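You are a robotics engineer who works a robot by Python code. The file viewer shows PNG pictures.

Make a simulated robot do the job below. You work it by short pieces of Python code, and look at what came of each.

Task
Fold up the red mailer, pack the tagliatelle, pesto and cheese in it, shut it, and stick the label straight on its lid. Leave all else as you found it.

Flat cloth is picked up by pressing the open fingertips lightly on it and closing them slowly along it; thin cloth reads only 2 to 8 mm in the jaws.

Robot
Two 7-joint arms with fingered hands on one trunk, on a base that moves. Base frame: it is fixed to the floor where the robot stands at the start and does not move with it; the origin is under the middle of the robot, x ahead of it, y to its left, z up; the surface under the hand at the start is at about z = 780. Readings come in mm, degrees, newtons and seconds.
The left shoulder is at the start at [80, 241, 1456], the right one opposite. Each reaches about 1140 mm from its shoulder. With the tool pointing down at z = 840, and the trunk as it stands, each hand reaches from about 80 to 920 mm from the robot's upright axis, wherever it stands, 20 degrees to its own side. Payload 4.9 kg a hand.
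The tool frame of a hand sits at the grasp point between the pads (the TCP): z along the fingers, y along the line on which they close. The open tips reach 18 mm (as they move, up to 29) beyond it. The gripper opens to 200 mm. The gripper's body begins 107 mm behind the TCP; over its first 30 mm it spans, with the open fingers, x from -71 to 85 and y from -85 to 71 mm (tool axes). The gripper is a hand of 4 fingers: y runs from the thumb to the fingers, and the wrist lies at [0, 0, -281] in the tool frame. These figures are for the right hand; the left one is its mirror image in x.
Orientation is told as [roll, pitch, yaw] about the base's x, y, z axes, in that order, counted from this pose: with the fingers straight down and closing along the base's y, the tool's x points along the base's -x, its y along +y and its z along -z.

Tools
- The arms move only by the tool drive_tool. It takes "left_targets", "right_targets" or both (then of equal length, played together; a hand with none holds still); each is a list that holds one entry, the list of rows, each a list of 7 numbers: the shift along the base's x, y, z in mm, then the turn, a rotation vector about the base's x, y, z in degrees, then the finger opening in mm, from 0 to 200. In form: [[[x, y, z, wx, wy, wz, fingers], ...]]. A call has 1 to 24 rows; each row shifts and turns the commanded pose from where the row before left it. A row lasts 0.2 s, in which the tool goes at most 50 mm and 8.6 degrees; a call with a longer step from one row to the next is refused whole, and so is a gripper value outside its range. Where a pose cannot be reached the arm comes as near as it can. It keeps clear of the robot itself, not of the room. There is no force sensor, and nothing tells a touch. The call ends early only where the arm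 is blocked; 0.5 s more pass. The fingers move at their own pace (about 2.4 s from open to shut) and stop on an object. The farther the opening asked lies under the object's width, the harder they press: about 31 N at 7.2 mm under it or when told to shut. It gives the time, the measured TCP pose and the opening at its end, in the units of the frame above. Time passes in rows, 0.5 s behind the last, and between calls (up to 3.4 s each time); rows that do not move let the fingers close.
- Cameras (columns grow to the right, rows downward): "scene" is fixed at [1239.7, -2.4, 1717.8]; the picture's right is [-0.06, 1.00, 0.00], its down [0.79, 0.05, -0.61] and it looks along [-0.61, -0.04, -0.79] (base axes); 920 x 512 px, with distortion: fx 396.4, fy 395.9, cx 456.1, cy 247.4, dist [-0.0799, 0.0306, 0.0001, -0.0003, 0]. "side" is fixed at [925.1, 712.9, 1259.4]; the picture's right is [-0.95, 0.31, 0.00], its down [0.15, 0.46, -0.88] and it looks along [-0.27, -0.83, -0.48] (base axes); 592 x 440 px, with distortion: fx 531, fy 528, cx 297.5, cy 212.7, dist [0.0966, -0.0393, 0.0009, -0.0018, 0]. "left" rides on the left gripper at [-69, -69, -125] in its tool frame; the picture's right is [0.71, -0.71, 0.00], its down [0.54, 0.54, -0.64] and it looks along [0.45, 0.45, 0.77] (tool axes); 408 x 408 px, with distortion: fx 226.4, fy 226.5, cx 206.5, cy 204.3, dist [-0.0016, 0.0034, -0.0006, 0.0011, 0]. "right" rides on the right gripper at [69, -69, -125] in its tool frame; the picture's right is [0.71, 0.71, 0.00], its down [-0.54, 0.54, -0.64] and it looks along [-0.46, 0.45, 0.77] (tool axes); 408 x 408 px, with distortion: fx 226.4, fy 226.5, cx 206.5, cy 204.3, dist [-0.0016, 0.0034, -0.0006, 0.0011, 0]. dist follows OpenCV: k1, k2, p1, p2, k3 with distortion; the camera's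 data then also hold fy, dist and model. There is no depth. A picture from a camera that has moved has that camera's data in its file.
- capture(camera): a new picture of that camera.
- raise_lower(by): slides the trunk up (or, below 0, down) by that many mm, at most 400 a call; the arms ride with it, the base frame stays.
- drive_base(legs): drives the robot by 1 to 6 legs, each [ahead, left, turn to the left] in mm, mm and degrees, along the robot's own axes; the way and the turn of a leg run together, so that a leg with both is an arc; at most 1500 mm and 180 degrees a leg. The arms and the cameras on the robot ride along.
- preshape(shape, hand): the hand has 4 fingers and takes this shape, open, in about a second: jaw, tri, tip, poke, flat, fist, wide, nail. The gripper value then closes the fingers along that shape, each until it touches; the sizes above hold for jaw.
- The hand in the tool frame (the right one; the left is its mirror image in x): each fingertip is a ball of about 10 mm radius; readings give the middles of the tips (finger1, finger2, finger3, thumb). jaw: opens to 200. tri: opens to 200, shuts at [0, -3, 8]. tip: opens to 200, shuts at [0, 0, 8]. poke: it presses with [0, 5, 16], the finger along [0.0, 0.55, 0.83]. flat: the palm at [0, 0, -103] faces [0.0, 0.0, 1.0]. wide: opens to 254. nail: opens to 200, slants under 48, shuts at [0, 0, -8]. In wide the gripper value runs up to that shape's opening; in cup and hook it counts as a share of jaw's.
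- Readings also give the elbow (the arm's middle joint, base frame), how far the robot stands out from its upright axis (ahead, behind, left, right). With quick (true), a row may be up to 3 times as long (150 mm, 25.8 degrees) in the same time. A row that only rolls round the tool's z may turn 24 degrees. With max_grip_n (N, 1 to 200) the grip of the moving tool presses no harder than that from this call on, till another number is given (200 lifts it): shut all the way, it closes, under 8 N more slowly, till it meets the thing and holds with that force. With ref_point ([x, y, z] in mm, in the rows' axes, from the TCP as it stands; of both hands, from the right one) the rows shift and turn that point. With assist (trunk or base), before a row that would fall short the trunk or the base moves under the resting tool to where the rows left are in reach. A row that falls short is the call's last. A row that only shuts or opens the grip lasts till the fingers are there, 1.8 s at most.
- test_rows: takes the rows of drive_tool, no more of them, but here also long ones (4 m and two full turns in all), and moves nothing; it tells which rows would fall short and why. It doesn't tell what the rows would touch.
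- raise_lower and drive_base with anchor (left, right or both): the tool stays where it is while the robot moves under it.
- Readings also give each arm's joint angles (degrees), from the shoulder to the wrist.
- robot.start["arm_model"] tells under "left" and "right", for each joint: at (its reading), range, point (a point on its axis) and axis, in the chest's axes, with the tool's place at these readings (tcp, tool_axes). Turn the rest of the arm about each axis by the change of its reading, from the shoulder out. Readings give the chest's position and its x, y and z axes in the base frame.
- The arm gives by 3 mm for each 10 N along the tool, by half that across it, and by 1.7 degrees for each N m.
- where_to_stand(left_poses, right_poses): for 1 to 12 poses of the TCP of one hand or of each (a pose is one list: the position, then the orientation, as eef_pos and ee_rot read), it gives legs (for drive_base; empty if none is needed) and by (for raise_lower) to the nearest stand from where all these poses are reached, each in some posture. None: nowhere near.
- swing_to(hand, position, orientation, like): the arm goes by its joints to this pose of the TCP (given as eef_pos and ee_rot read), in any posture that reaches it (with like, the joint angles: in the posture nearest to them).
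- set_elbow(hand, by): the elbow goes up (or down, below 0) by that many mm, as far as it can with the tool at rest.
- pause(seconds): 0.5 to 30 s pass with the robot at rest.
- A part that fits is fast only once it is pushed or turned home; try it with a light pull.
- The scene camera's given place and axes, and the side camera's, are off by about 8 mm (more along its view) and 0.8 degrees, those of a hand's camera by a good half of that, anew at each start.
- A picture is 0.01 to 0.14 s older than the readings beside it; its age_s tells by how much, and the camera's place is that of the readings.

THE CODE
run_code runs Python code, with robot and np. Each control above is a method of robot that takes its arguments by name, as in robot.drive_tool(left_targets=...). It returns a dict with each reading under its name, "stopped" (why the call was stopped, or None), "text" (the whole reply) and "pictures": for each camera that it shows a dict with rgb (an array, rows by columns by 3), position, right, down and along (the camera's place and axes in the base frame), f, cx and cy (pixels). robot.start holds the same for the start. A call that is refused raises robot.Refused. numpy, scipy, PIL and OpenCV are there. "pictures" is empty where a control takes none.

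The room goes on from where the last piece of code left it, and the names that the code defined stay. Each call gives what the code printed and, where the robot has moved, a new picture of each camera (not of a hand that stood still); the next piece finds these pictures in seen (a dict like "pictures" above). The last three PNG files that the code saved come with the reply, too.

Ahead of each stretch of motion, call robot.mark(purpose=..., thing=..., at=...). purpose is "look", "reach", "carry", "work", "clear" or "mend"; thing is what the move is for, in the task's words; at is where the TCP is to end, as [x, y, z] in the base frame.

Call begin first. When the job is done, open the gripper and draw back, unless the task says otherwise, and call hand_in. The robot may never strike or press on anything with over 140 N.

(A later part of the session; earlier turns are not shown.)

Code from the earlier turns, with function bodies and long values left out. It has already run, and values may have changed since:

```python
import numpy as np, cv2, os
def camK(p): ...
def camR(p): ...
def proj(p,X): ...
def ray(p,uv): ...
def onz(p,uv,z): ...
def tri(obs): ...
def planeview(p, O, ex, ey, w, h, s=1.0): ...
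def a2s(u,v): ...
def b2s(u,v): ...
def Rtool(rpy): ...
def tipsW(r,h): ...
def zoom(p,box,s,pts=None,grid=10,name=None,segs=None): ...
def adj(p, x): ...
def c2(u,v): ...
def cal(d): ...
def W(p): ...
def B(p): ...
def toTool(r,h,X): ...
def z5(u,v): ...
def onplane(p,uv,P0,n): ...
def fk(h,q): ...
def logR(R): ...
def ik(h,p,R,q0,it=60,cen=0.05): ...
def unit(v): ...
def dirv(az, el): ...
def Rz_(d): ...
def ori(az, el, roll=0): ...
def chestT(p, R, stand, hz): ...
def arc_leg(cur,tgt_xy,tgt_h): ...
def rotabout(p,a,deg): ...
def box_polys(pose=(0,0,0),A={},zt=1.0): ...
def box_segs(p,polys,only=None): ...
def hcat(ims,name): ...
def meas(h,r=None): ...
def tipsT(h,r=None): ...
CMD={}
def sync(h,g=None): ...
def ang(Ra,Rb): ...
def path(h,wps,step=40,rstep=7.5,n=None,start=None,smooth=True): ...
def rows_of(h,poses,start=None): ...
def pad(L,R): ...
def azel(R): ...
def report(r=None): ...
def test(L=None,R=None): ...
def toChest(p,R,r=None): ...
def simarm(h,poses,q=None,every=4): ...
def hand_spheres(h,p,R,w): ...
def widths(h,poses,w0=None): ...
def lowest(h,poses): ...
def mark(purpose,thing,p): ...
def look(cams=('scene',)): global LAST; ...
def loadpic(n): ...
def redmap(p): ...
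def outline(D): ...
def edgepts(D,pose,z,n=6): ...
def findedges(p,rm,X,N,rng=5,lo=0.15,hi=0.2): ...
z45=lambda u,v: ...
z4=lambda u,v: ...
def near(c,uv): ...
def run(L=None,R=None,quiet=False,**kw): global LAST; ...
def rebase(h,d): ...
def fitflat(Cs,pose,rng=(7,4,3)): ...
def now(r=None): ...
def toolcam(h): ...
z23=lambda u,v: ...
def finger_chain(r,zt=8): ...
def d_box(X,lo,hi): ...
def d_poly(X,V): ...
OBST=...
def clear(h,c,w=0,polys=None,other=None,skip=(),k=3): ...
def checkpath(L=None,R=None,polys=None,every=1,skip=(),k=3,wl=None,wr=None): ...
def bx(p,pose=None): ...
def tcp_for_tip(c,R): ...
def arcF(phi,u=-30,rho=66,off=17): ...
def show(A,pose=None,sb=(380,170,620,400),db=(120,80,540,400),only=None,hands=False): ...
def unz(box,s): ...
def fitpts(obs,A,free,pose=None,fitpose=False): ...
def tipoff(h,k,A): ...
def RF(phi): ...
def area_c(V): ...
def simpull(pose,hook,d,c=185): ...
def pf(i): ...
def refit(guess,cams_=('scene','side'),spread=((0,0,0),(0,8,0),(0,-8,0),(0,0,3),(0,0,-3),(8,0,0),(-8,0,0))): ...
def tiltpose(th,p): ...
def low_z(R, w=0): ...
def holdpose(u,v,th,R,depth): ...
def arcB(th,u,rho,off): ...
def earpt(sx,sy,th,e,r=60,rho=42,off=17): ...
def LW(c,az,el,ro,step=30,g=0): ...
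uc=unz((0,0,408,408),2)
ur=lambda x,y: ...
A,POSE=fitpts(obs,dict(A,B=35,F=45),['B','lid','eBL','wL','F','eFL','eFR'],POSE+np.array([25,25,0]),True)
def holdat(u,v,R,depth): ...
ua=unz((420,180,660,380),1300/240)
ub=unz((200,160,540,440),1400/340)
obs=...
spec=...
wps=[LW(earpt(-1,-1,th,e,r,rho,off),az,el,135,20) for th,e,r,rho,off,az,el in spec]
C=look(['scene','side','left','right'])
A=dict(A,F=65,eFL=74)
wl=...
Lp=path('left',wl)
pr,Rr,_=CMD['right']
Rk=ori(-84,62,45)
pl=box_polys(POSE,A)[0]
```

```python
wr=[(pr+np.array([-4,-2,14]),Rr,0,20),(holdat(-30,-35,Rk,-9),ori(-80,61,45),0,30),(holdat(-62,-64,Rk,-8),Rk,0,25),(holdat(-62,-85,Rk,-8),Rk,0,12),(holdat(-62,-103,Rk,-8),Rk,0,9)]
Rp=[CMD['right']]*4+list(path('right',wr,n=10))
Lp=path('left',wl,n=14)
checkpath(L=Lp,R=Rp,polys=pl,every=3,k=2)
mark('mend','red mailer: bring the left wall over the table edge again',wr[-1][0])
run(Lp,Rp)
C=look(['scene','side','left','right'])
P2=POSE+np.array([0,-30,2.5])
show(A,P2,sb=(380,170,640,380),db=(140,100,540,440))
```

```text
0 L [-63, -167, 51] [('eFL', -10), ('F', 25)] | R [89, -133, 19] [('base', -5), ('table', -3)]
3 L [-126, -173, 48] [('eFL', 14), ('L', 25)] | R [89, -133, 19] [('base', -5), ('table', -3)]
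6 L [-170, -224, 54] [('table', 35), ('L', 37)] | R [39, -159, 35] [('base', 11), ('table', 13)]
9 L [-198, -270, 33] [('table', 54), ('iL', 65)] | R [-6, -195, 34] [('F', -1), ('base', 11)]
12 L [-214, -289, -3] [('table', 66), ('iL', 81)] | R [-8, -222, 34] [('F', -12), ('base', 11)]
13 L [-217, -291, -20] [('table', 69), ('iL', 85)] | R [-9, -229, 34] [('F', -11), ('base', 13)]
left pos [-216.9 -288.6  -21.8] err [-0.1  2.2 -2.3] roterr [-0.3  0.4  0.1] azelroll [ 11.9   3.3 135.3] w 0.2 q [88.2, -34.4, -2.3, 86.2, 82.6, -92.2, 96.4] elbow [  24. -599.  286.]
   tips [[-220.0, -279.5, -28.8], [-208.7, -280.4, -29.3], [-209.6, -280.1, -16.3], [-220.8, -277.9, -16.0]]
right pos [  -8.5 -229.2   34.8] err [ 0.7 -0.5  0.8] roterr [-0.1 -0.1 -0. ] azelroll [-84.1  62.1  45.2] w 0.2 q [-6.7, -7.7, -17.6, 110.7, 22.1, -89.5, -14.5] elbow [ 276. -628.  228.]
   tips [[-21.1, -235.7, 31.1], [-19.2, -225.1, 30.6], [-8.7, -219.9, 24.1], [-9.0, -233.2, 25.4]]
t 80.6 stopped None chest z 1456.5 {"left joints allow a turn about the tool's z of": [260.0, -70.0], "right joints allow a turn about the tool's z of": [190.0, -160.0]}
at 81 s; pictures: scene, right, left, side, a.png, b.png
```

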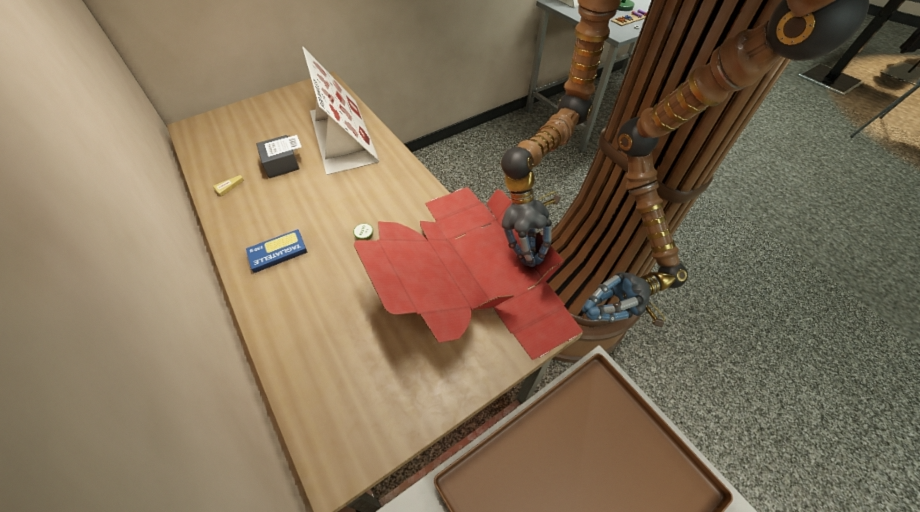

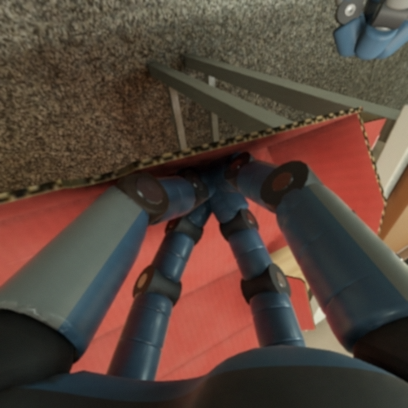

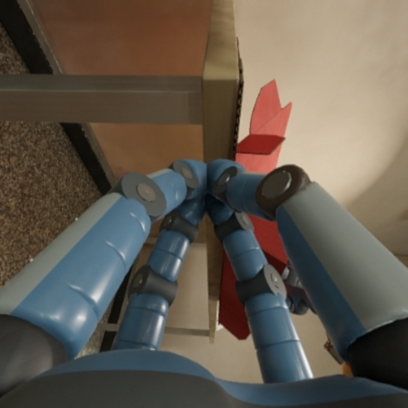

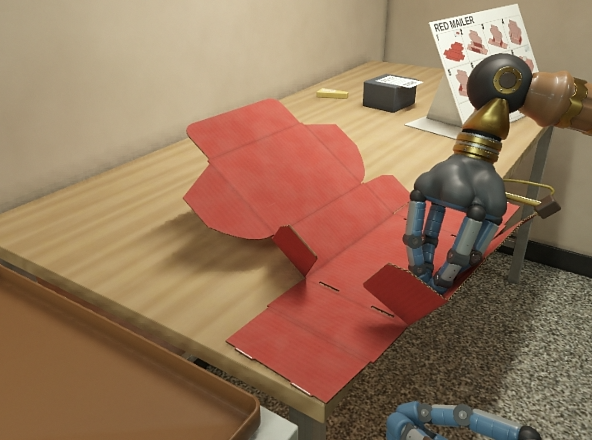

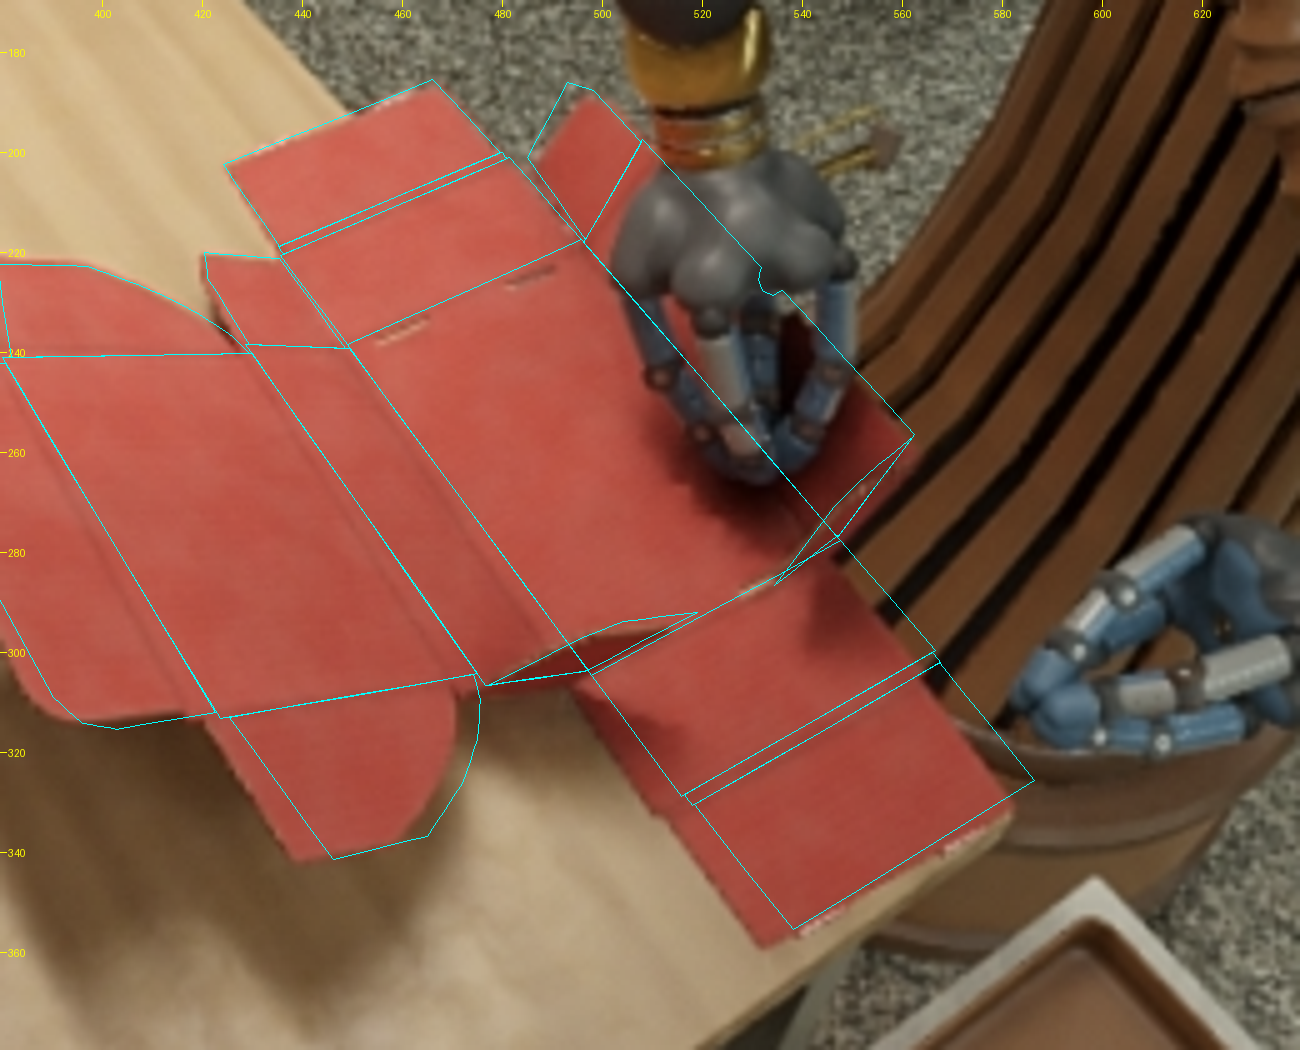

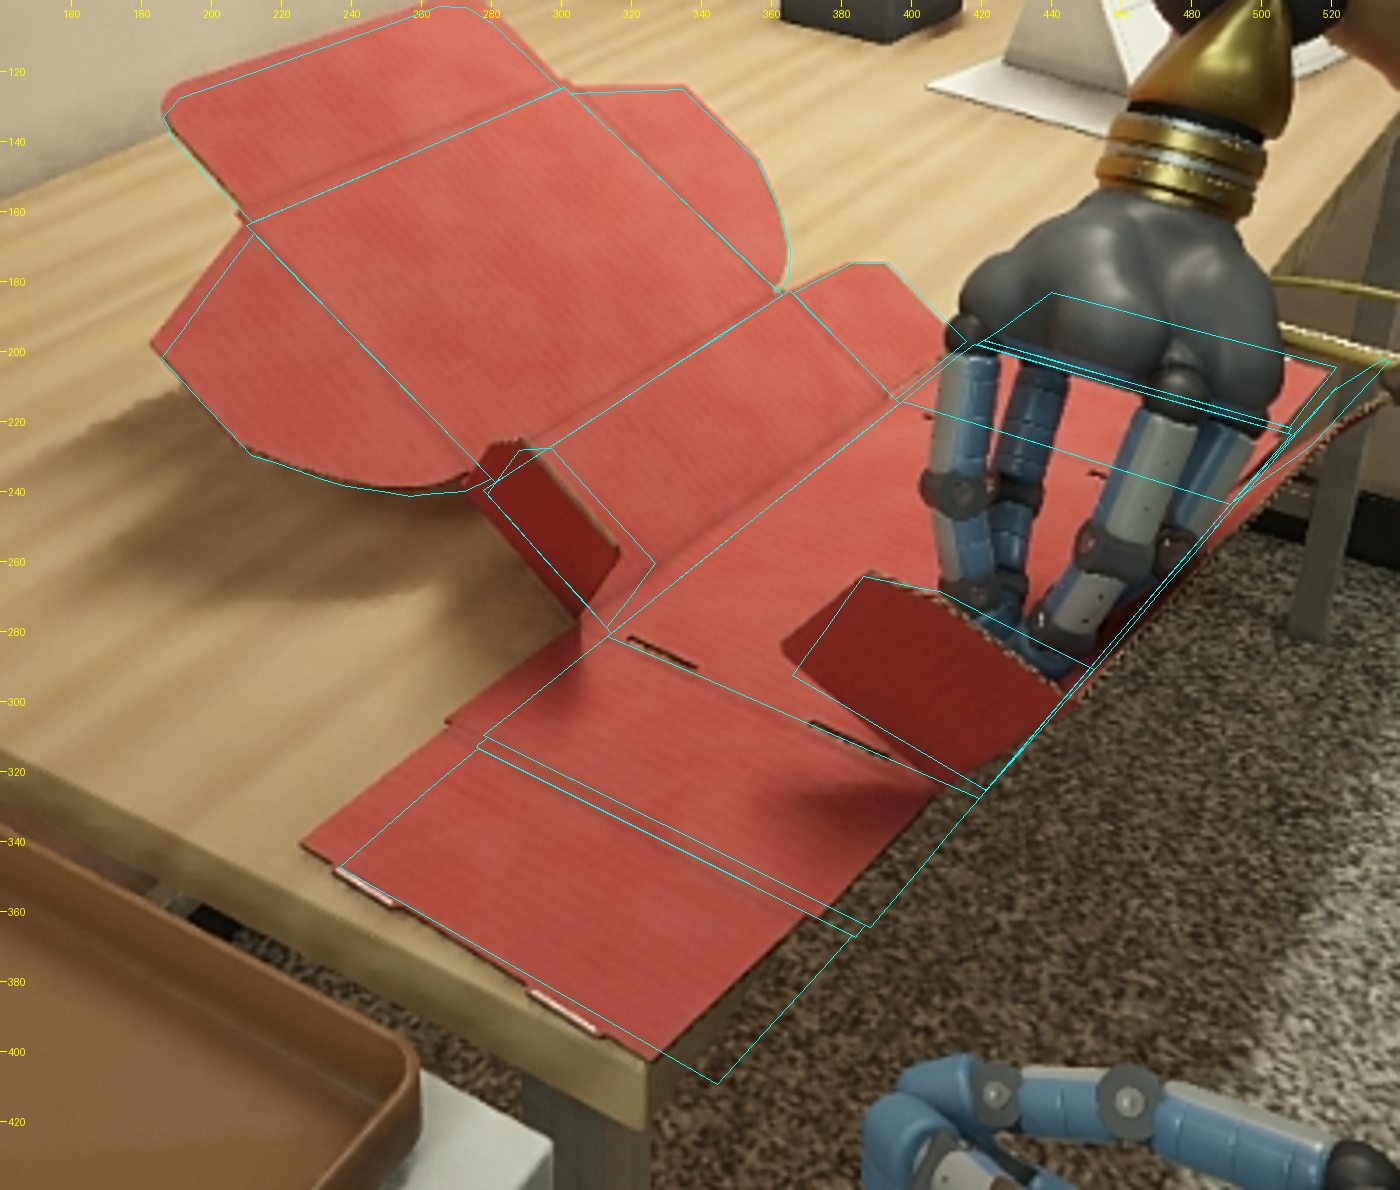

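```python
ua=unz((380,170,640,380),5); ub=unz((140,100,540,440),3.5)
obs=[('scene','base',(126,45.5),ua(402,332)),('scene','base',(126,-45.5),ua(530,279)),('side','base',(-126,45.5),ub(662,652)),('side','base',(-126,-45.5),ub(850,739)),
('scene','iR',(303.5,81),ua(226,162)),('scene','iR',(303.5,-81),ua(433,82)),('scene','iL',(-303.5,81),ua(762,949)),('scene','iL',(-303.5,-81),ua(1016,805)),('side','iL',(-303.5,81),ub(300,845)),('side','iL',(-303.5,-81),ub(652,1059)),
('scene','eBR',(211.9,151),ua(200,254)),('side','lid',(121,337.5),ub(568,79)),('side','lid',(-121,337.5),ub(238,215)),('scene','wL',(-196,305),ua(297,861)),('side','wL',(-196,305),ub(150,345)),('side','wR',(196,305),ub(685,85)),
('side','eBL',(-211.9,89.5),ub(620,551)),('side','eBL',(-211.9,151),ub(525,438)),
('side','eFL',(-211.9,-89.5),ub(781,648)),('side','eFL',(-211.9,-151),ub(872,572)),('side','F',(-129,-169),ub(1078,705)),('scene','F',(-129,-169),ua(918,440)),('scene','eFR',(211.9,-151),ua(588,93)),
]
A,POSE=fitpts(obs,dict(A,F=52),['B','lid','eBL','wL','wR','F','eFL','eFR'],P2,True)
pl=box_polys(POSE,A)[0]
print(pl['iL'],pl['L']); print(clear('right',meas('right')[:2],0,pl,k=4))
```

```text
{'B': 34.3, 'lid': -3.2, 'eBL': 70.3, 'wL': -15.4, 'wR': -0.1, 'F': 52.5, 'eFL': 73.3, 'eFR': -9.3} [  57.7 -152.6   -5.7] [ 0.2 -0.3  0.  -0.2  0.8  0.2  0.5  0.2 -0.4  0.5  1.2  0.4 -0.6  0.2 -0.7  0.3 -0.5 -0.6  0.7  1.6 -0.1 -0.5 -0.5  0.5 -0.  -0.6 -0.7  0.4 -0.5 -0.8  0.2
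  0.1  0.8  0.4 -0.6 -0.3 -1.3 -0.7  0.   0.2  2.8 -1.4  0.6  2.6 -0.2  0.7]
[[-171.9 -213.1    1. ]
 [-252.3 -202.6    1. ]
 [-236.3  -42.4    1. ]
 [-155.4  -48.     1. ]] [[ -82.2 -225.1    1. ]
 [-165.3 -216.8    1. ]
 [-148.2  -45.7    1. ]
 [ -65.1  -54.     1. ]]
[('F', -3), ('base', 11), ('table', 22), ('eFL', 51)]
at 81 s; pictures: none, as the robot has not moved
```

```python
Rk2=ori(-112,62,45)
for v in (-70,-75,-80,-85,-90):
    p=holdat(-96,v,Rk2,-6); print(v,clear('right',(p,Rk2),0,box_polys(POSE,dict(A,F=58))[0],k=3))
wr=[(holdat(-80,-78,ori(-98,62,45),-7),ori(-98,62,45),0,14),(holdat(-96,-86,Rk2,-6),Rk2,0,12),(holdat(-96,-104,Rk2,-6),Rk2,0,9)]
Rp=path('right',wr); print(len(Rp))
mark('mend','red mailer: bring the left wall over the table edge again',wr[-1][0])
run(None,Rp)
C=look(['scene','side','left','right'])
P2=POSE+np.array([0,-16,2.5])
show(A,P2,sb=(380,170,640,380),db=(140,100,540,440))
```

```text
-70 [('base', 9), ('F', 9), ('table', 11)]
-75 [('F', 4), ('base', 9), ('table', 12)]
-80 [('F', 0), ('base', 9), ('table', 15)]
-85 [('F', -4), ('base', 9), ('eFL', 16)]
-90 [('F', -8), ('base', 9), ('eFL', 15)]
6
left pos [-217.1 -288.7  -21.8] err [-0.3  2.1 -2.3] roterr [-0.3  0.3  0.1] azelroll [ 11.9   3.3 135.2] w 0.2 q [88.2, -34.4, -2.2, 86.2, 82.6, -92.2, 96.4] elbow [  24. -599.  286.]
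   tips [[-220.2, -279.6, -28.8], [-208.9, -280.5, -29.3], [-209.8, -280.2, -16.3], [-221.0, -278.0, -16.0]]
right pos [ -43.5 -245.5   31.2] err [ 1.2 -0.3 -0.8] roterr [-0.1 -0.2  0.2] azelroll [-112.5   62.1   45.3] w 0.2 q [-9.6, 0.4, -19.5, 102.4, 28.3, -99.0, -34.5] elbow [ 266. -560.  228.]
   tips [[-51.5, -257.2, 27.5], [-54.9, -247.0, 27.0], [-48.1, -237.4, 20.5], [-42.1, -249.3, 21.8]]
t 82.3 stopped None chest z 1456.4 {"right joints allow a turn about the tool's z of": [200.0, -130.0]}
at 82 s; pictures: scene, right, side, a.png, b.png
```

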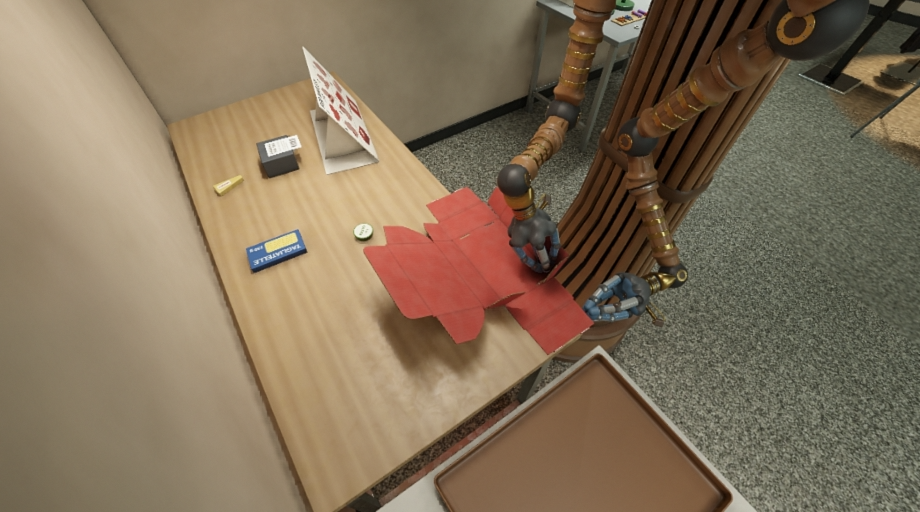

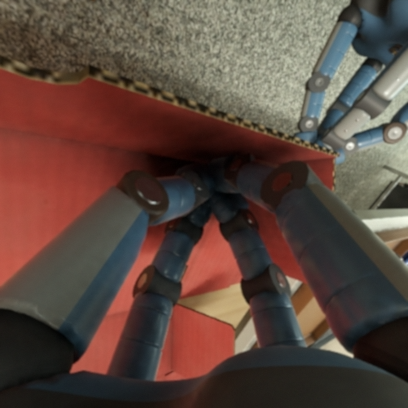

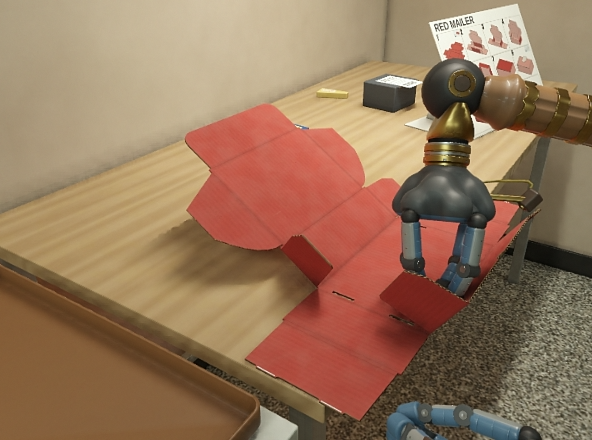

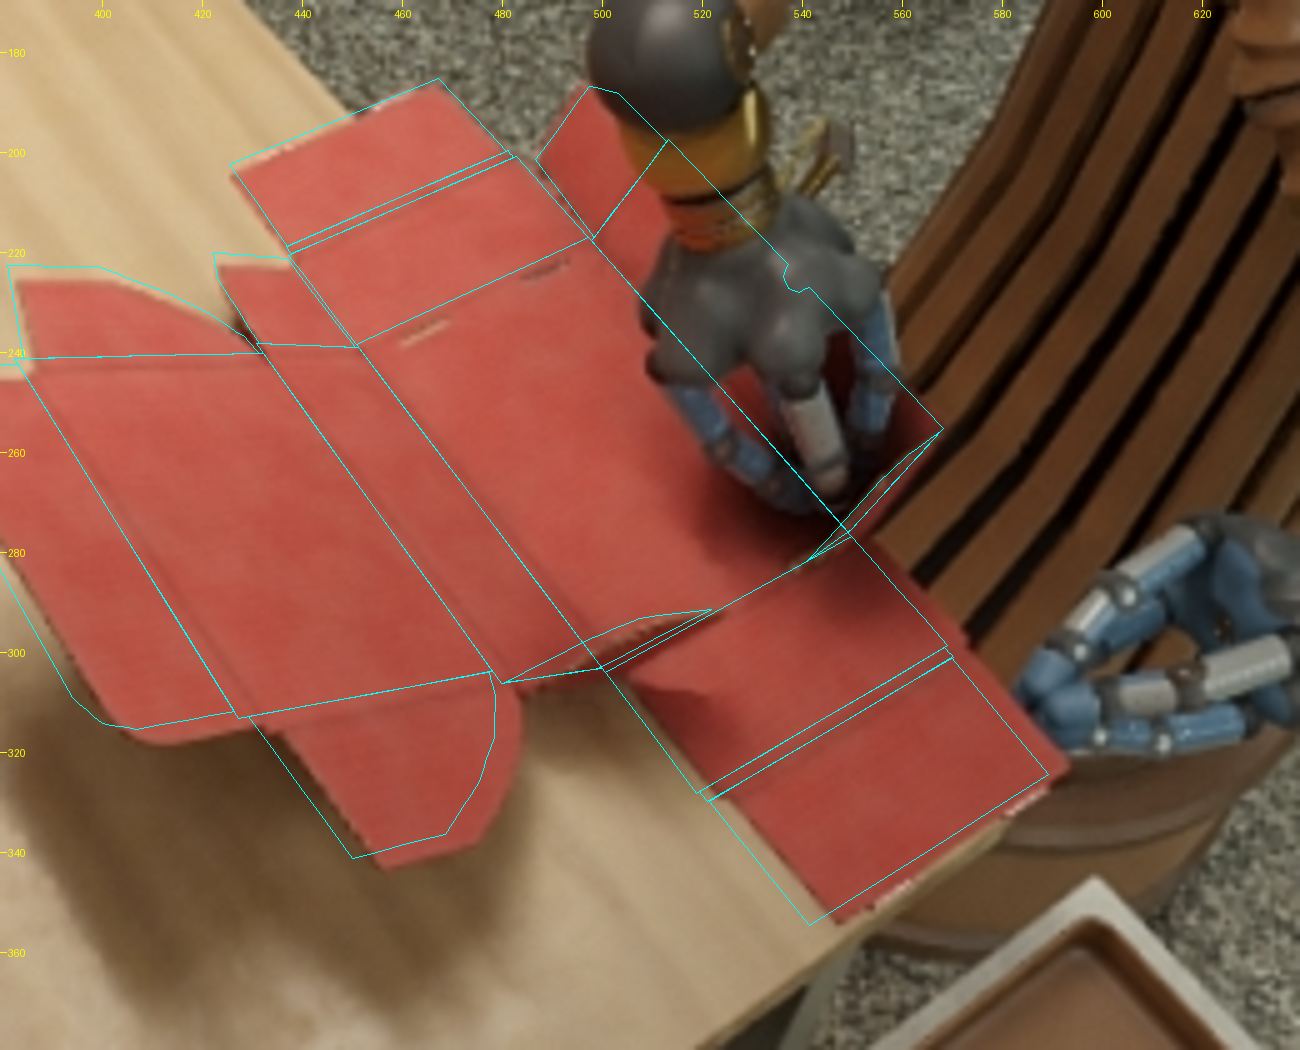

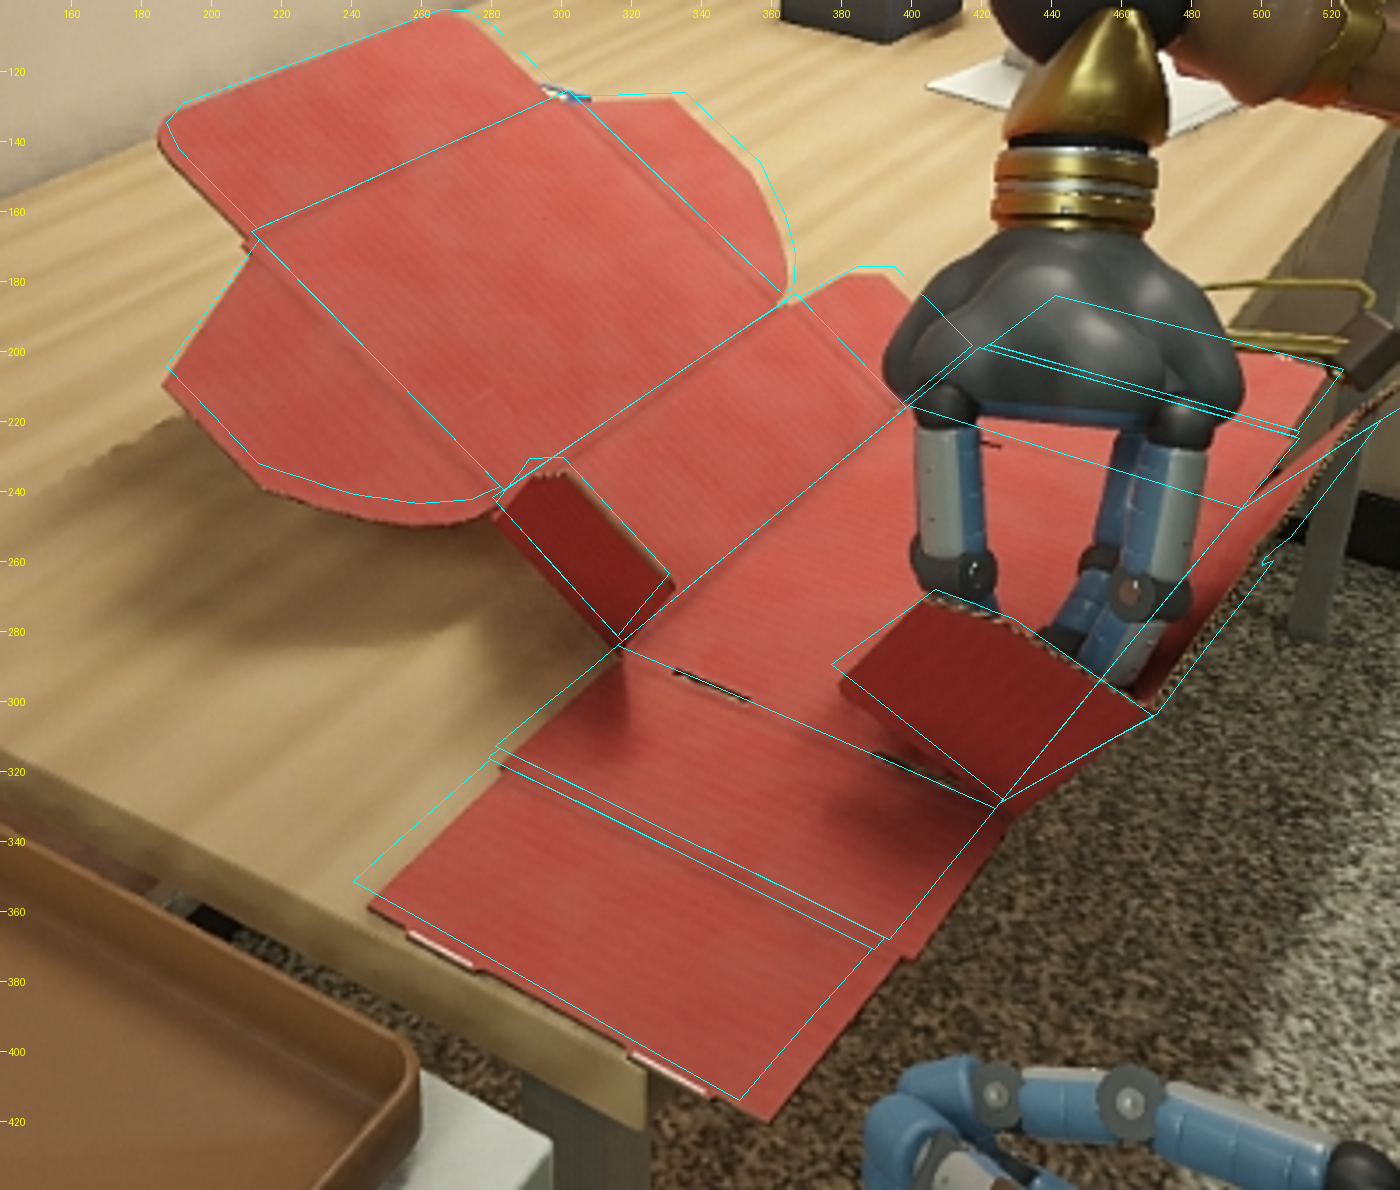

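```python
obs=[('scene','base',(126,45.5),ua(424,333)),('scene','base',(126,-45.5),ua(546,272)),('side','base',(-126,45.5),ub(711,686)),
('scene','iR',(303.5,81),ua(229,174)),('scene','iL',(-303.5,81),ua(838,924)),('scene','iL',(-303.5,-81),ua(1072,768)),('side','iL',(-303.5,81),ub(367,908)),('side','iL',(-303.5,-81),ub(770,1122)),('side','L',(-215.5,-86),ub(917,958)),
('scene','eBR',(211.9,151),ua(217,267)),('side','lid',(-121,337.5),ub(242,245)),('scene','wL',(-196,305),ua(388,869)),('side','wL',(-196,305),ub(162,386)),('side','wR',(196,305),ub(676,98)),('scene','wR',(196,305),ua(16,281)),
('side','eBL',(-211.9,89.5),ub(677,586)),('side','eBL',(-211.9,151),ub(566,472)),
('side','eFL',(-211.9,-89.5),ub(838,686)),('side','eFL',(-211.9,-151),ub(935,595)),('side','F',(-129,-169),ub(1147,712)),('scene','eFR',(211.9,-151),ua(580,84)),
]
A,POSE=fitpts(obs,dict(A,F=56),['B','lid','eBL','wL','wR','F','eFL','eFR'],P2,True)
pl=box_polys(POSE,A)[0]
print(pl['iL'],pl['L']); print(clear('right',meas('right')[:2],0,pl,k=4))
print({k:v for k,v in robot.start.items() if k not in ('pictures','arm_model','text')})
```

```text
{'B': 33.5, 'lid': -2.2, 'eBL': 70.1, 'wL': -14.8, 'wR': 1.0, 'F': 57.2, 'eFL': 74.6, 'eFR': -6.0} [  52.5 -172.9   -1.6] [ 0.2 -0.4  0.  -0.1  1.   0.2  0.1  0.  -0.1  0.1 -0.4 -0.2 -0.5 -0.2  0.6  1.7 -0.9  0.   0.1 -0.6  0.2  0.2 -0.5  0.3 -0.5 -0.6 -0.8 -0.2  0.1 -0.3 -0.1
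  0.1  0.  -0.2 -0.1 -0.9 -0.6  0.5  5.  -0.7 -0.   0.1]
[[-172.3 -249.5    1. ]
 [-253.2 -244.6    1. ]
 [-248.5  -83.7    1. ]
 [-167.5  -83.5    1. ]] [[ -81.9 -255.1    1. ]
 [-165.4 -252.7    1. ]
 [-160.4  -80.7    1. ]
 [ -77.   -83.1    1. ]]
[('F', 3), ('base', 8), ('eFL', 17), ('L', 25)]
{'stopped': None, 'time_s': 0.0, 'left_eef_pos': [666.5, 235.8, 1004.7], 'left_ee_rot': [0.1, 0.1, 0.0], 'left_gripper_width': 199.8, 'left_shape': 'jaw', 'left_fingertips': [[-109.6, -0.2, 8.1], [-0.6, 109.1, 8.2], [109.7, -0.6, 7.7], [0.6, -110.2, 8.5]], 'left_joint angles': [44.7, 42.4, -65.3, 102.3, 42.7, -115.5, 125.1], 'left_elbow': [330.9, 437.3, 1138.2], 'right_eef_pos': [637.3, -333.3, 898.7], 'right_ee_rot': [0.0, 0.1, 0.0], 'right_gripper_width': 200.0, 'right_shape': 'jaw', 'right_fingertips': [[109.2, -0.1, 7.9], [0.3, 109.0, 7.4], [-108.9, -0.1, 7.5], [-0.2, -110.4, 7.3]], 'right_joint angles': [33.7, 19.2, -30.4, 98.7, 10.5, -114.9, -90.3], 'right_elbow': [241.3, -323.0, 1046.3], 'trunk travel left (down, up)': [-474.0, 366.0], 'robot x, y, heading': [-2.9, 0.6, 0.2], 'stands out': [787.0, 300.0, 525.0, 454.0], 'chest position': [6.7, -0.0, 1456.2], 'chest axes': [[1.0, 0.0, -0.0042], [0.0, 1.0, -0.0001], [0.0042, 0.0001, 1.0]]}
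at 82 s; pictures: none, as the robot has not moved
```

```python
def tips_tool(h,w):
    r=w/2+10; s=1 if h=='right' else -1
    return np.array([[s*r,0,8],[0,r,8],[-s*r,0,8],[0,-r,8.]])
def unbx(p,pose=None):
    pose=POSE if pose is None else pose
    a=np.radians(pose[2]); d=np.array(p,float)-[pose[0],pose[1],0]
    return np.stack([d[...,0]*np.cos(a)+d[...,1]*np.sin(a),-d[...,0]*np.sin(a)+d[...,1]*np.cos(a),d[...,2]],-1)
WF=150
R=ori(-90,12,135); print((tips_tool('right',WF)@R.T), R@np.array([69,-69,-125]))
R=ori(-90,12,71); print((tips_tool('right',WF)@R.T), R@np.array([69,-69,-125]))
print(finger_chain(85))
```

```text
[[-20.3  60.1  57.1]
 [  4.7  60.1 -60.5]
 [  4.7 -60.1 -60.5]
 [-20.3 -60.1  57.1]] [102.   -0.  121.4]
[[-24.5 -27.7  76.9]
 [-13.6  80.4  25.4]
 [  8.9  27.7 -80.3]
 [ -2.1 -80.4 -28.7]] [113.4 -87.7  67.8]
[[  58. -105.]
 [  90.  -54.]
 [  91.  -14.]
 [  85.    8.]]
at 82 s; pictures: none, as the robot has not moved
```

```python
def fork(u,v,roll,el=18,az=-90,depth=0,w=WF):
    R=ori(az-POSE[2],el,roll)
    t=R@tips_tool('right',w)[2]
    p=bx([u,v,12.])-t
    S=hand_spheres('right',p,R,w)
    p[2]+=2.5-(S[:,2]-S[:,3]).min()-depth
    return p,R
def planeoff(S,th,lid=0):
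    # signed distance of sphere surfaces behind B/lid plane, for spheres within the lid's width
    Q=unbx(S[:,:3]); t=np.radians(th)
    off=(Q[:,1]-86)*np.sin(t)-(Q[:,2]-1)*np.cos(t); rho=(Q[:,1]-86)*np.cos(t)+(Q[:,2]-1)*np.sin(t)
    return Q,off,rho
for roll,v in ((131,72),(115,69),(100,66),(85,63),(70,60),(62,58)):
    p,R=fork(100,v,roll)
    tt=unbx(p+tips_tool('right',WF)@R.T)
    c=tt[1]; rr=np.hypot(c[1]-86,c[2]-1); th=np.degrees(np.arctan2(c[2]-1,c[1]-86)+np.arcsin(12/rr))
    th=max(th,33.5)
    pl=box_polys(POSE,dict(A,B=th,lid=0,wR=0))[0]
    print(roll,p,'B',round(th,1),'tips',tt.round().tolist()); print('    ',clear('right',(p,R),WF,pl,k=7))
```

```text
131 [143.9 -47.7  76.5] B 33.5 tips [[60.0, 184.0, 135.0], [97.0, 192.0, 21.0], [100.0, 72.0, 13.0], [63.0, 64.0, 127.0]]
     [('base', 1), ('wR', 1), ('table', 3), ('R', 4), ('B', 7), ('eBR', 12), ('lid', 27)]
115 [139.3 -70.4  88.7] B 34.4 tips [[52.0, 141.0, 160.0], [87.0, 182.0, 52.0], [100.0, 69.0, 13.0], [65.0, 28.0, 120.0]]
     [('wR', -14), ('lid', -5), ('base', 0), ('table', 2), ('R', 3), ('B', 9), ('eBR', 13)]
100 [136.5 -94.5  95.4] B 51.0 tips [[48.0, 96.0, 173.0], [79.0, 164.0, 79.0], [100.0, 66.0, 13.0], [70.0, -3.0, 107.0]]
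     [('wR', -11), ('lid', -5), ('base', 0), ('table', 2), ('R', 3), ('B', 12), ('eBR', 13)]
85 [ 135.5 -119.7   96.4] B 67.6 tips [[48.0, 48.0, 174.0], [72.0, 140.0, 101.0], [100.0, 63.0, 13.0], [76.0, -29.0, 87.0]]
     [('wR', -12), ('lid', -3), ('base', 0), ('table', 2), ('R', 3), ('B', 13), ('eBR', 14)]
70 [ 136.3 -144.4   91.5] B 83.7 tips [[51.0, 2.0, 165.0], [66.0, 111.0, 117.0], [100.0, 60.0, 13.0], [84.0, -49.0, 61.0]]
     [('wR', -12), ('lid', 0), ('base', 0), ('table', 2), ('R', 3), ('B', 12), ('eBR', 13)]
62 [ 137.4 -157.2   86.8] B 92.3 tips [[54.0, -22.0, 156.0], [64.0, 93.0, 122.0], [100.0, 58.0, 13.0], [89.0, -57.0, 46.0]]
     [('wR', -14), ('lid', 0), ('base', 0), ('table', 2), ('R', 4), ('eBR', 11), ('B', 12)]
at 82 s; pictures: none, as the robot has not moved
```

```python
def seg_dist_poly(P,poly):
    # distance from points to planar convex polygon
    n=np.cross(poly[1]-poly[0],poly[2]-poly[1]); 
    for i in range(1,len(poly)-2):
        m=np.cross(poly[i+1]-poly[i],poly[i+2]-poly[i+1])
        if np.linalg.norm(m)>np.linalg.norm(n): n=m
    n=n/np.linalg.norm(n); d=(P-poly[0])@n; Q=P-d[:,None]*n
    ins=np.ones(len(P),bool); best=np.full(len(P),1e9)
    for i in range(len(poly)):
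        a,b=poly[i],poly[(i+1)%len(poly)]; e=b-a
        ins&=(np.cross(e,Q-a)@n)>=-1e-6
        t=np.clip((P-a)@e/(e@e),0,1); best=np.minimum(best,np.linalg.norm(P-a-t[:,None]*e,axis=1))
    return np.where(ins,np.abs(d),best)
def wingfree(p,R,w,th):
    S=hand_spheres('right',p,R,w); out=[]
    for wr_ in (0,10,20,30,40,55):
        pl=box_polys(POSE,dict(A,B=th,lid=0,wR=wr_))[0]
        out.append(int((seg_dist_poly(S[:,:3],pl['wR'])-S[:,3]).min()))
    return out
for w in (150,110):
  for u,el,az in ((100,10,-90),(120,10,-90),(120,18,-90),(120,10,-105),(135,10,-100)):
    print('w',w,'u',u,'el',el,'az',az)
    for roll,v in ((105,67),(68,60)):
        p,R=fork(u,v,roll,el,az,0,w); tt=unbx(p+tips_tool('right',w)@R.T)
        c=tt[1]; rr=np.hypot(c[1]-86,c[2]-1); th=np.degrees(np.arctan2(c[2]-1,c[1]-86)+np.arcsin(12/rr))
        pl=box_polys(POSE,dict(A,B=th,lid=0,wR=0))[0]
        print('   roll',roll,'B',round(th),'back tip',c.round(),'wing',wingfree(p,R,w,th),[x for x in clear('right',(p,R),w,pl,k=8) if x[0] in('lid','B','eBR','eFR','F')])
```

```text
w 150 u 100 el 10 az -90
   roll 105 B 47 back tip [ 90. 171.  76.] wing [-10, -8, 0, 1, 1, 1] [('lid', 0), ('B', 12), ('eBR', 13)]
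   roll 68 B 86 back tip [ 81. 107. 125.] wing [-11, -9, 1, 4, 4, 4] [('lid', 1), ('eBR', 12), ('B', 12)]
w 150 u 120 el 10 az -90
   roll 105 B 47 back tip [110. 171.  76.] wing [-6, 0, 2, 2, 2, 2] [('lid', 0), ('eBR', 12), ('B', 13)]
   roll 68 B 86 back tip [101. 107. 125.] wing [-9, 0, 5, 5, 5, 5] [('lid', 1), ('eBR', 12), ('B', 15)]
w 150 u 120 el 18 az -90
   roll 105 B 45 back tip [101. 171.  70.] wing [-10, -9, -3, 0, 0, 0] [('lid', 0), ('B', 11), ('eBR', 12)]
   roll 68 B 86 back tip [ 86. 107. 118.] wing [-10, -10, 0, 3, 4, 4] [('lid', 1), ('eBR', 12), ('B', 14)]
w 150 u 120 el 10 az -105
   roll 105 B 50 back tip [ 83. 165.  76.] wing [-6, 1, 2, 7, 8, 8] [('lid', 0), ('eBR', 3), ('B', 11)]
   roll 68 B 89 back tip [ 89. 100. 125.] wing [9, 13, 13, 13, 13, 10] [('eBR', -5), ('lid', 0), ('B', 9)]
w 150 u 135 el 10 az -100
   roll 105 B 49 back tip [107. 168.  76.] wing [-1, 5, 5, 5, 5, 5] [('lid', 1), ('eBR', 7), ('B', 14)]
   roll 68 B 88 back tip [108. 103. 125.] wing [5, 5, 5, 5, 5, 5] [('eBR', 0), ('lid', 0), ('B', 16)]
w 110 u 100 el 10 az -90
   roll 105 B 56 back tip [ 92. 147.  69.] wing [3, 9, 9, 9, 9, 9] [('lid', 1), ('B', 2), ('eBR', 3)]
   roll 68 B 91 back tip [ 85.  96. 106.] wing [2, 4, 5, 6, 9, 0] [('eBR', -1), ('lid', 1), ('B', 8)]
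w 110 u 120 el 10 az -90
   roll 105 B 56 back tip [112. 147.  69.] wing [4, 4, 4, 4, 4, 4] [('lid', 1), ('B', 2), ('eBR', 10)]
   roll 68 B 91 back tip [105.  96. 106.] wing [7, 7, 7, 7, 7, 2] [('lid', 1), ('eBR', 4), ('B', 12)]
w 110 u 120 el 18 az -90
   roll 105 B 53 back tip [106. 147.  62.] wing [2, 5, 5, 5, 5, 5] [('lid', 1), ('B', 1), ('eBR', 10)]
   roll 68 B 91 back tip [94. 96. 99.] wing [3, 1, 4, 6, 9, 0] [('lid', 1), ('eBR', 4), ('B', 7)]
w 110 u 120 el 10 az -105
   roll 105 B 58 back tip [ 92. 142.  69.] wing [7, 4, 6, 6, -1, -11] [('eBR', 0), ('lid', 1), ('B', 1)]
   roll 68 B 94 back tip [ 97.  91. 106.] wing [15, 15, 8, 0, -6, -10] [('eBR', -14), ('lid', 1), ('B', 6)]
w 110 u 135 el 10 az -100
   roll 105 B 57 back tip [113. 144.  69.] wing [3, 3, 3, 3, 3, 0] [('lid', 1), ('B', 2), ('eBR', 5)]
   roll 68 B 93 back tip [114.  93. 106.] wing [3, 3, 3, 3, 3, -5] [('eBR', -7), ('lid', 1), ('B', 13)]
at 82 s; pictures: none, as the robot has not moved
```

```python
WF=124
def FK(u,v,roll,el,az,depth,step=35):
    p,R=fork(u,v,roll,el,az,depth,WF); return (p,R,WF,step)
pr,Rr,_=CMD['right']
wr=[(pr+np.array([14,26,32]),ori(-104,60,52),40,30),(bx([30,10,125]),ori(-85,48,85),WF,45),FK(205,62,122,30,-76,-62,45),FK(222,70,130,20,-78,-14,35),FK(170,72,130,14,-84,-8,30),FK(108,72,130,11,-90,-5,25)]
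Rp=path('right',wr); print(len(Rp))
pl=box_polys(POSE,dict(A,F=60))[0]
checkpath(R=Rp,polys=pl,every=1,k=3)
simarm('right',Rp,every=4); test(None,Rp)
for roll,v in ((130,72),(115,70),(100,67),(88,65),(79,63),(70,61)):
    p,R=fork(108,v,roll,11,-90,0,WF); tt=unbx(p+tips_tool('right',WF)@R.T)
    c=tt[1]; rr=np.hypot(c[1]-86,c[2]-1); th=max(33.5,np.degrees(np.arctan2(c[2]-1,c[1]-86)+np.arcsin(12/rr)))
    pl=box_polys(POSE,dict(A,B=th,lid=0,wR=0))[0]
    print('roll',roll,'B',round(th),'back tip',c.round(),clear('right',(p,R),WF,pl,k=7))
```

```text
22
0 L [-217, -291, -20] [('iL', 25), ('bL', 39), ('L', 43)] | R [-39, -232, 49] [('F', 19), ('base', 23), ('eFL', 23)]
1 L [-217, -291, -20] [('iL', 25), ('bL', 39), ('L', 43)] | R [-31, -220, 64] [('F', 29), ('eFL', 31), ('base', 34)]
2 L [-217, -291, -20] [('iL', 25), ('bL', 39), ('L', 43)] | R [-21, -210, 75] [('F', 35), ('eFL', 39), ('base', 42)]
3 L [-217, -291, -20] [('iL', 25), ('bL', 39), ('L', 43)] | R [-8, -202, 87] [('F', 40), ('eFL', 48), ('base', 49)]
4 L [-217, -291, -20] [('iL', 25), ('bL', 39), ('L', 43)] | R [7, -195, 97] [('F', 44), ('base', 54), ('table', 56)]
5 L [-217, -291, -20] [('iL', 25), ('bL', 39), ('L', 43)] | R [24, -189, 107] [('F', 47), ('base', 58), ('table', 60)]
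6 L [-217, -291, -20] [('iL', 25), ('bL', 39), ('L', 43)] | R [42, -182, 115] [('F', 52), ('base', 60), ('table', 62)]
7 L [-217, -291, -20] [('iL', 25), ('bL', 39), ('L', 43)] | R [61, -174, 121] [('F', 58), ('base', 60), ('table', 62)]
8 L [-217, -291, -20] [('iL', 25), ('bL', 39), ('L', 43)] | R [80, -165, 125] [('base', 58), ('table', 60), ('F', 65)]
9 L [-217, -291, -20] [('iL', 25), ('bL', 39), ('L', 43)] | R [101, -154, 127] [('base', 58), ('table', 60), ('R', 66)]
10 L [-217, -291, -20] [('iL', 25), ('bL', 39), ('L', 43)] | R [126, -140, 128] [('base', 57), ('table', 59), ('R', 60)]
11 L [-217, -291, -20] [('iL', 25), ('bL', 39), ('L', 43)] | R [152, -125, 129] [('R', 57), ('base', 58), ('table', 59)]
12 L [-217, -291, -20] [('iL', 25), ('bL', 39), ('L', 43)] | R [179, -109, 131] [('wR', 52), ('eBR', 55), ('B', 55)]
13 L [-217, -291, -20] [('iL', 25), ('bL', 39), ('L', 43)] | R [206, -95, 131] [('wR', 42), ('eBR', 49), ('R', 59)]
14 L [-217, -291, -20] [('iL', 25), ('bL', 39), ('L', 43)] | R [230, -82, 132] [('wR', 39), ('eBR', 46), ('R', 61)]
15 L [-217, -291, -20] [('iL', 25), ('bL', 39), ('L', 43)] | R [251, -72, 130] [('wR', 45), ('eBR', 47), ('R', 61)]
16 L [-217, -291, -20] [('iL', 25), ('bL', 39), ('L', 43)] | R [272, -64, 95] [('iR', 27), ('bR', 27), ('R', 27)]
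17 L [-217, -291, -20] [('iL', 25), ('bL', 39), ('L', 43)] | R [270, -61, 82] [('iR', 13), ('bR', 14), ('R', 14)]
18 L [-217, -291, -20] [('iL', 25), ('bL', 39), ('L', 43)] | R [235, -59, 80] [('R', 9), ('bR', 11), ('table', 11)]
19 L [-217, -291, -20] [('iL', 25), ('bL', 39), ('L', 43)] | R [208, -59, 80] [('R', 8), ('table', 10), ('bR', 12)]
20 L [-217, -291, -20] [('iL', 25), ('bL', 39), ('L', 43)] | R [183, -58, 79] [('R', 6), ('table', 8), ('base', 10)]
21 L [-217, -291, -20] [('iL', 25), ('bL', 39), ('L', 43)] | R [161, -58, 79] [('base', 5), ('R', 6), ('table', 7)]
  right 3 [  -1.    1.  -19.  108.   34. -100.  -11.] 0 0 elbow [ 274. -561.  230.]
  right 7 [  -1.   -2.   -7.  112.   41. -101.    9.] 0 0 elbow [ 283. -578.  229.]
  right 11 [   1.    1.    7.  105.   52. -102.   23.] 0 0 elbow [ 295. -556.  230.]
  right 15 [ 45.   8. -27.  92.  65. -98.  39.] 0 0 elbow [ 345. -525.  239.]
  right 19 [ 58.  22. -61.  66.  97. -86.  28.] 0 0 elbow [ 430. -480.  270.]
  right 21 [ 52.  25. -64.  61. 103. -84.  25.] 0 0 elbow [ 429. -453.  279.]
22 rows: every row is in reach
right fingertips at the last pose, as now bent (base frame): [[551.0, -56.0, 865.0], [549.0, -57.0, 853.0], [542.0, -49.0, 847.0], [542.0, -47.0, 860.0]]
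roll 130 B 34 back tip [106. 173.  27.] [('base', 1), ('R', 1), ('table', 3), ('eBR', 8), ('B', 10), ('lid', 15), ('wR', 17)]
roll 115 B 41 back tip [101. 166.  53.] [('wR', 0), ('base', 0), ('lid', 1), ('R', 1), ('table', 2), ('B', 5), ('eBR', 12)]
roll 100 B 57 back tip [ 97. 150.  77.] [('wR', -3), ('base', 0), ('R', 1), ('lid', 1), ('table', 2), ('B', 8), ('eBR', 12)]
roll 88 B 69 back tip [ 94. 134.  93.] [('wR', -4), ('base', 0), ('R', 1), ('lid', 1), ('table', 2), ('eBR', 11), ('B', 11)]
roll 79 B 78 back tip [ 92. 120. 103.] [('wR', -5), ('base', 0), ('R', 1), ('lid', 1), ('table', 2), ('eBR', 9), ('B', 11)]
roll 70 B 87 back tip [ 90. 104. 110.] [('wR', -4), ('base', 0), ('R', 1), ('lid', 1), ('table', 2), ('eBR', 7), ('B', 9)]
at 82 s; pictures: scene, side
```

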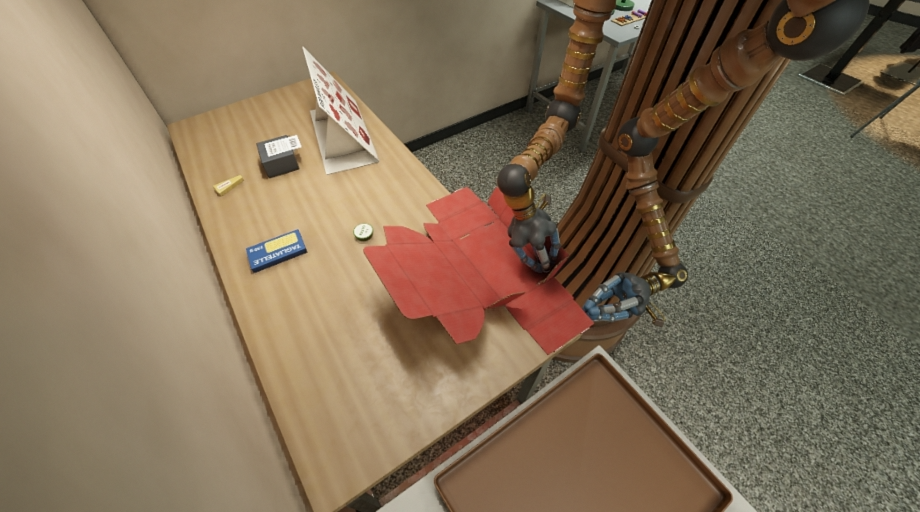

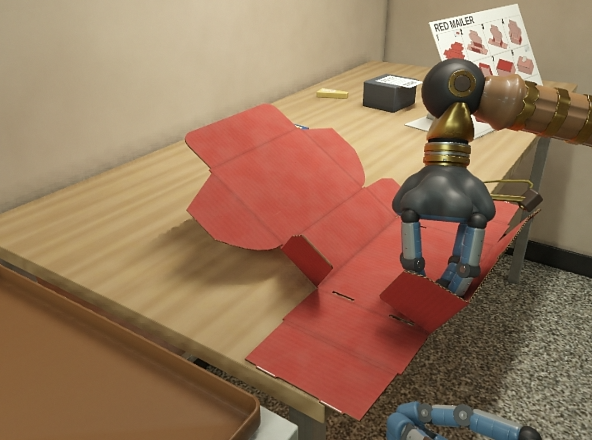

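```python
wr=[(pr+np.array([14,26,32]),ori(-104,60,52),40,30),(bx([40,10,118]),ori(-85,47,86),WF,45),FK(205,62,122,30,-78,-50,45),FK(222,70,130,21,-80,-15,35)]
Rp=path('right',wr); print(len(Rp))
checkpath(R=Rp[-5:],polys=box_polys(POSE,dict(A,F=60))[0],every=1,k=5)
mark('reach','red mailer: back wall',fork(106,72,130,15)[0])
run(None,Rp)
C=look(['scene','side','right'])
A['F']=60
show(A,POSE,sb=(370,130,630,380),db=(140,100,560,440),hands=True)
```

```text
17
0 L [-217, -291, -20] [('iL', 25), ('bL', 39), ('L', 43), ('table', 69), ('cart', 101)] | R [188, -107, 120] [('eBR', 78), ('B', 80), ('wR', 80), ('lid', 83), ('R', 87)]
1 L [-217, -291, -20] [('iL', 25), ('bL', 39), ('L', 43), ('table', 69), ('cart', 101)] | R [214, -91, 120] [('eBR', 63), ('wR', 68), ('B', 71), ('lid', 75), ('R', 82)]
2 L [-217, -291, -20] [('iL', 25), ('bL', 39), ('L', 43), ('table', 69), ('cart', 101)] | R [237, -78, 120] [('eBR', 52), ('wR', 59), ('B', 74), ('R', 77), ('bR', 77)]
3 L [-217, -291, -20] [('iL', 25), ('bL', 39), ('L', 43), ('table', 69), ('cart', 101)] | R [257, -69, 112] [('eBR', 39), ('wR', 52), ('iR', 64), ('bR', 64), ('R', 65)]
4 L [-217, -291, -20] [('iL', 25), ('bL', 39), ('L', 43), ('table', 69), ('cart', 101)] | R [274, -62, 83] [('eBR', 13), ('iR', 31), ('table', 33), ('bR', 34), ('R', 35)]
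left pos [-216.7 -289.   -21.5] err [ 0.2  1.7 -2. ] roterr [-0.2  0.2  0.1] azelroll [ 11.9   3.3 135.1] w 0.2 q [88.2, -34.4, -2.1, 86.2, 82.6, -92.3, 96.4] elbow [  21. -599.  283.]
   tips [[-219.7, -280.0, -28.5], [-208.5, -280.9, -29.0], [-209.4, -280.5, -16.0], [-220.5, -278.4, -15.7]]
right pos [274.8 -58.7  82.1] err [ 1.1  2.8 -1.1] roterr [-0.1  0.2 -0. ] azelroll [-78.4  20.9 130.1] w 123.3 q [17.8, 12.6, 8.8, 74.3, 65.6, -104.3, 30.8] elbow [ 341. -474.  250.]
   tips [[257.3, -7.8, 130.8], [294.1, -7.8, 36.5], [277.7, -106.1, 28.6], [241.1, -107.6, 122.2]]
t 86.2 stopped None chest z 1455.1 {"right joints allow a turn about the tool's z of": [140.0, -200.0]}
at 86 s; pictures: scene, right, side, a.png, b.png, c.png
```

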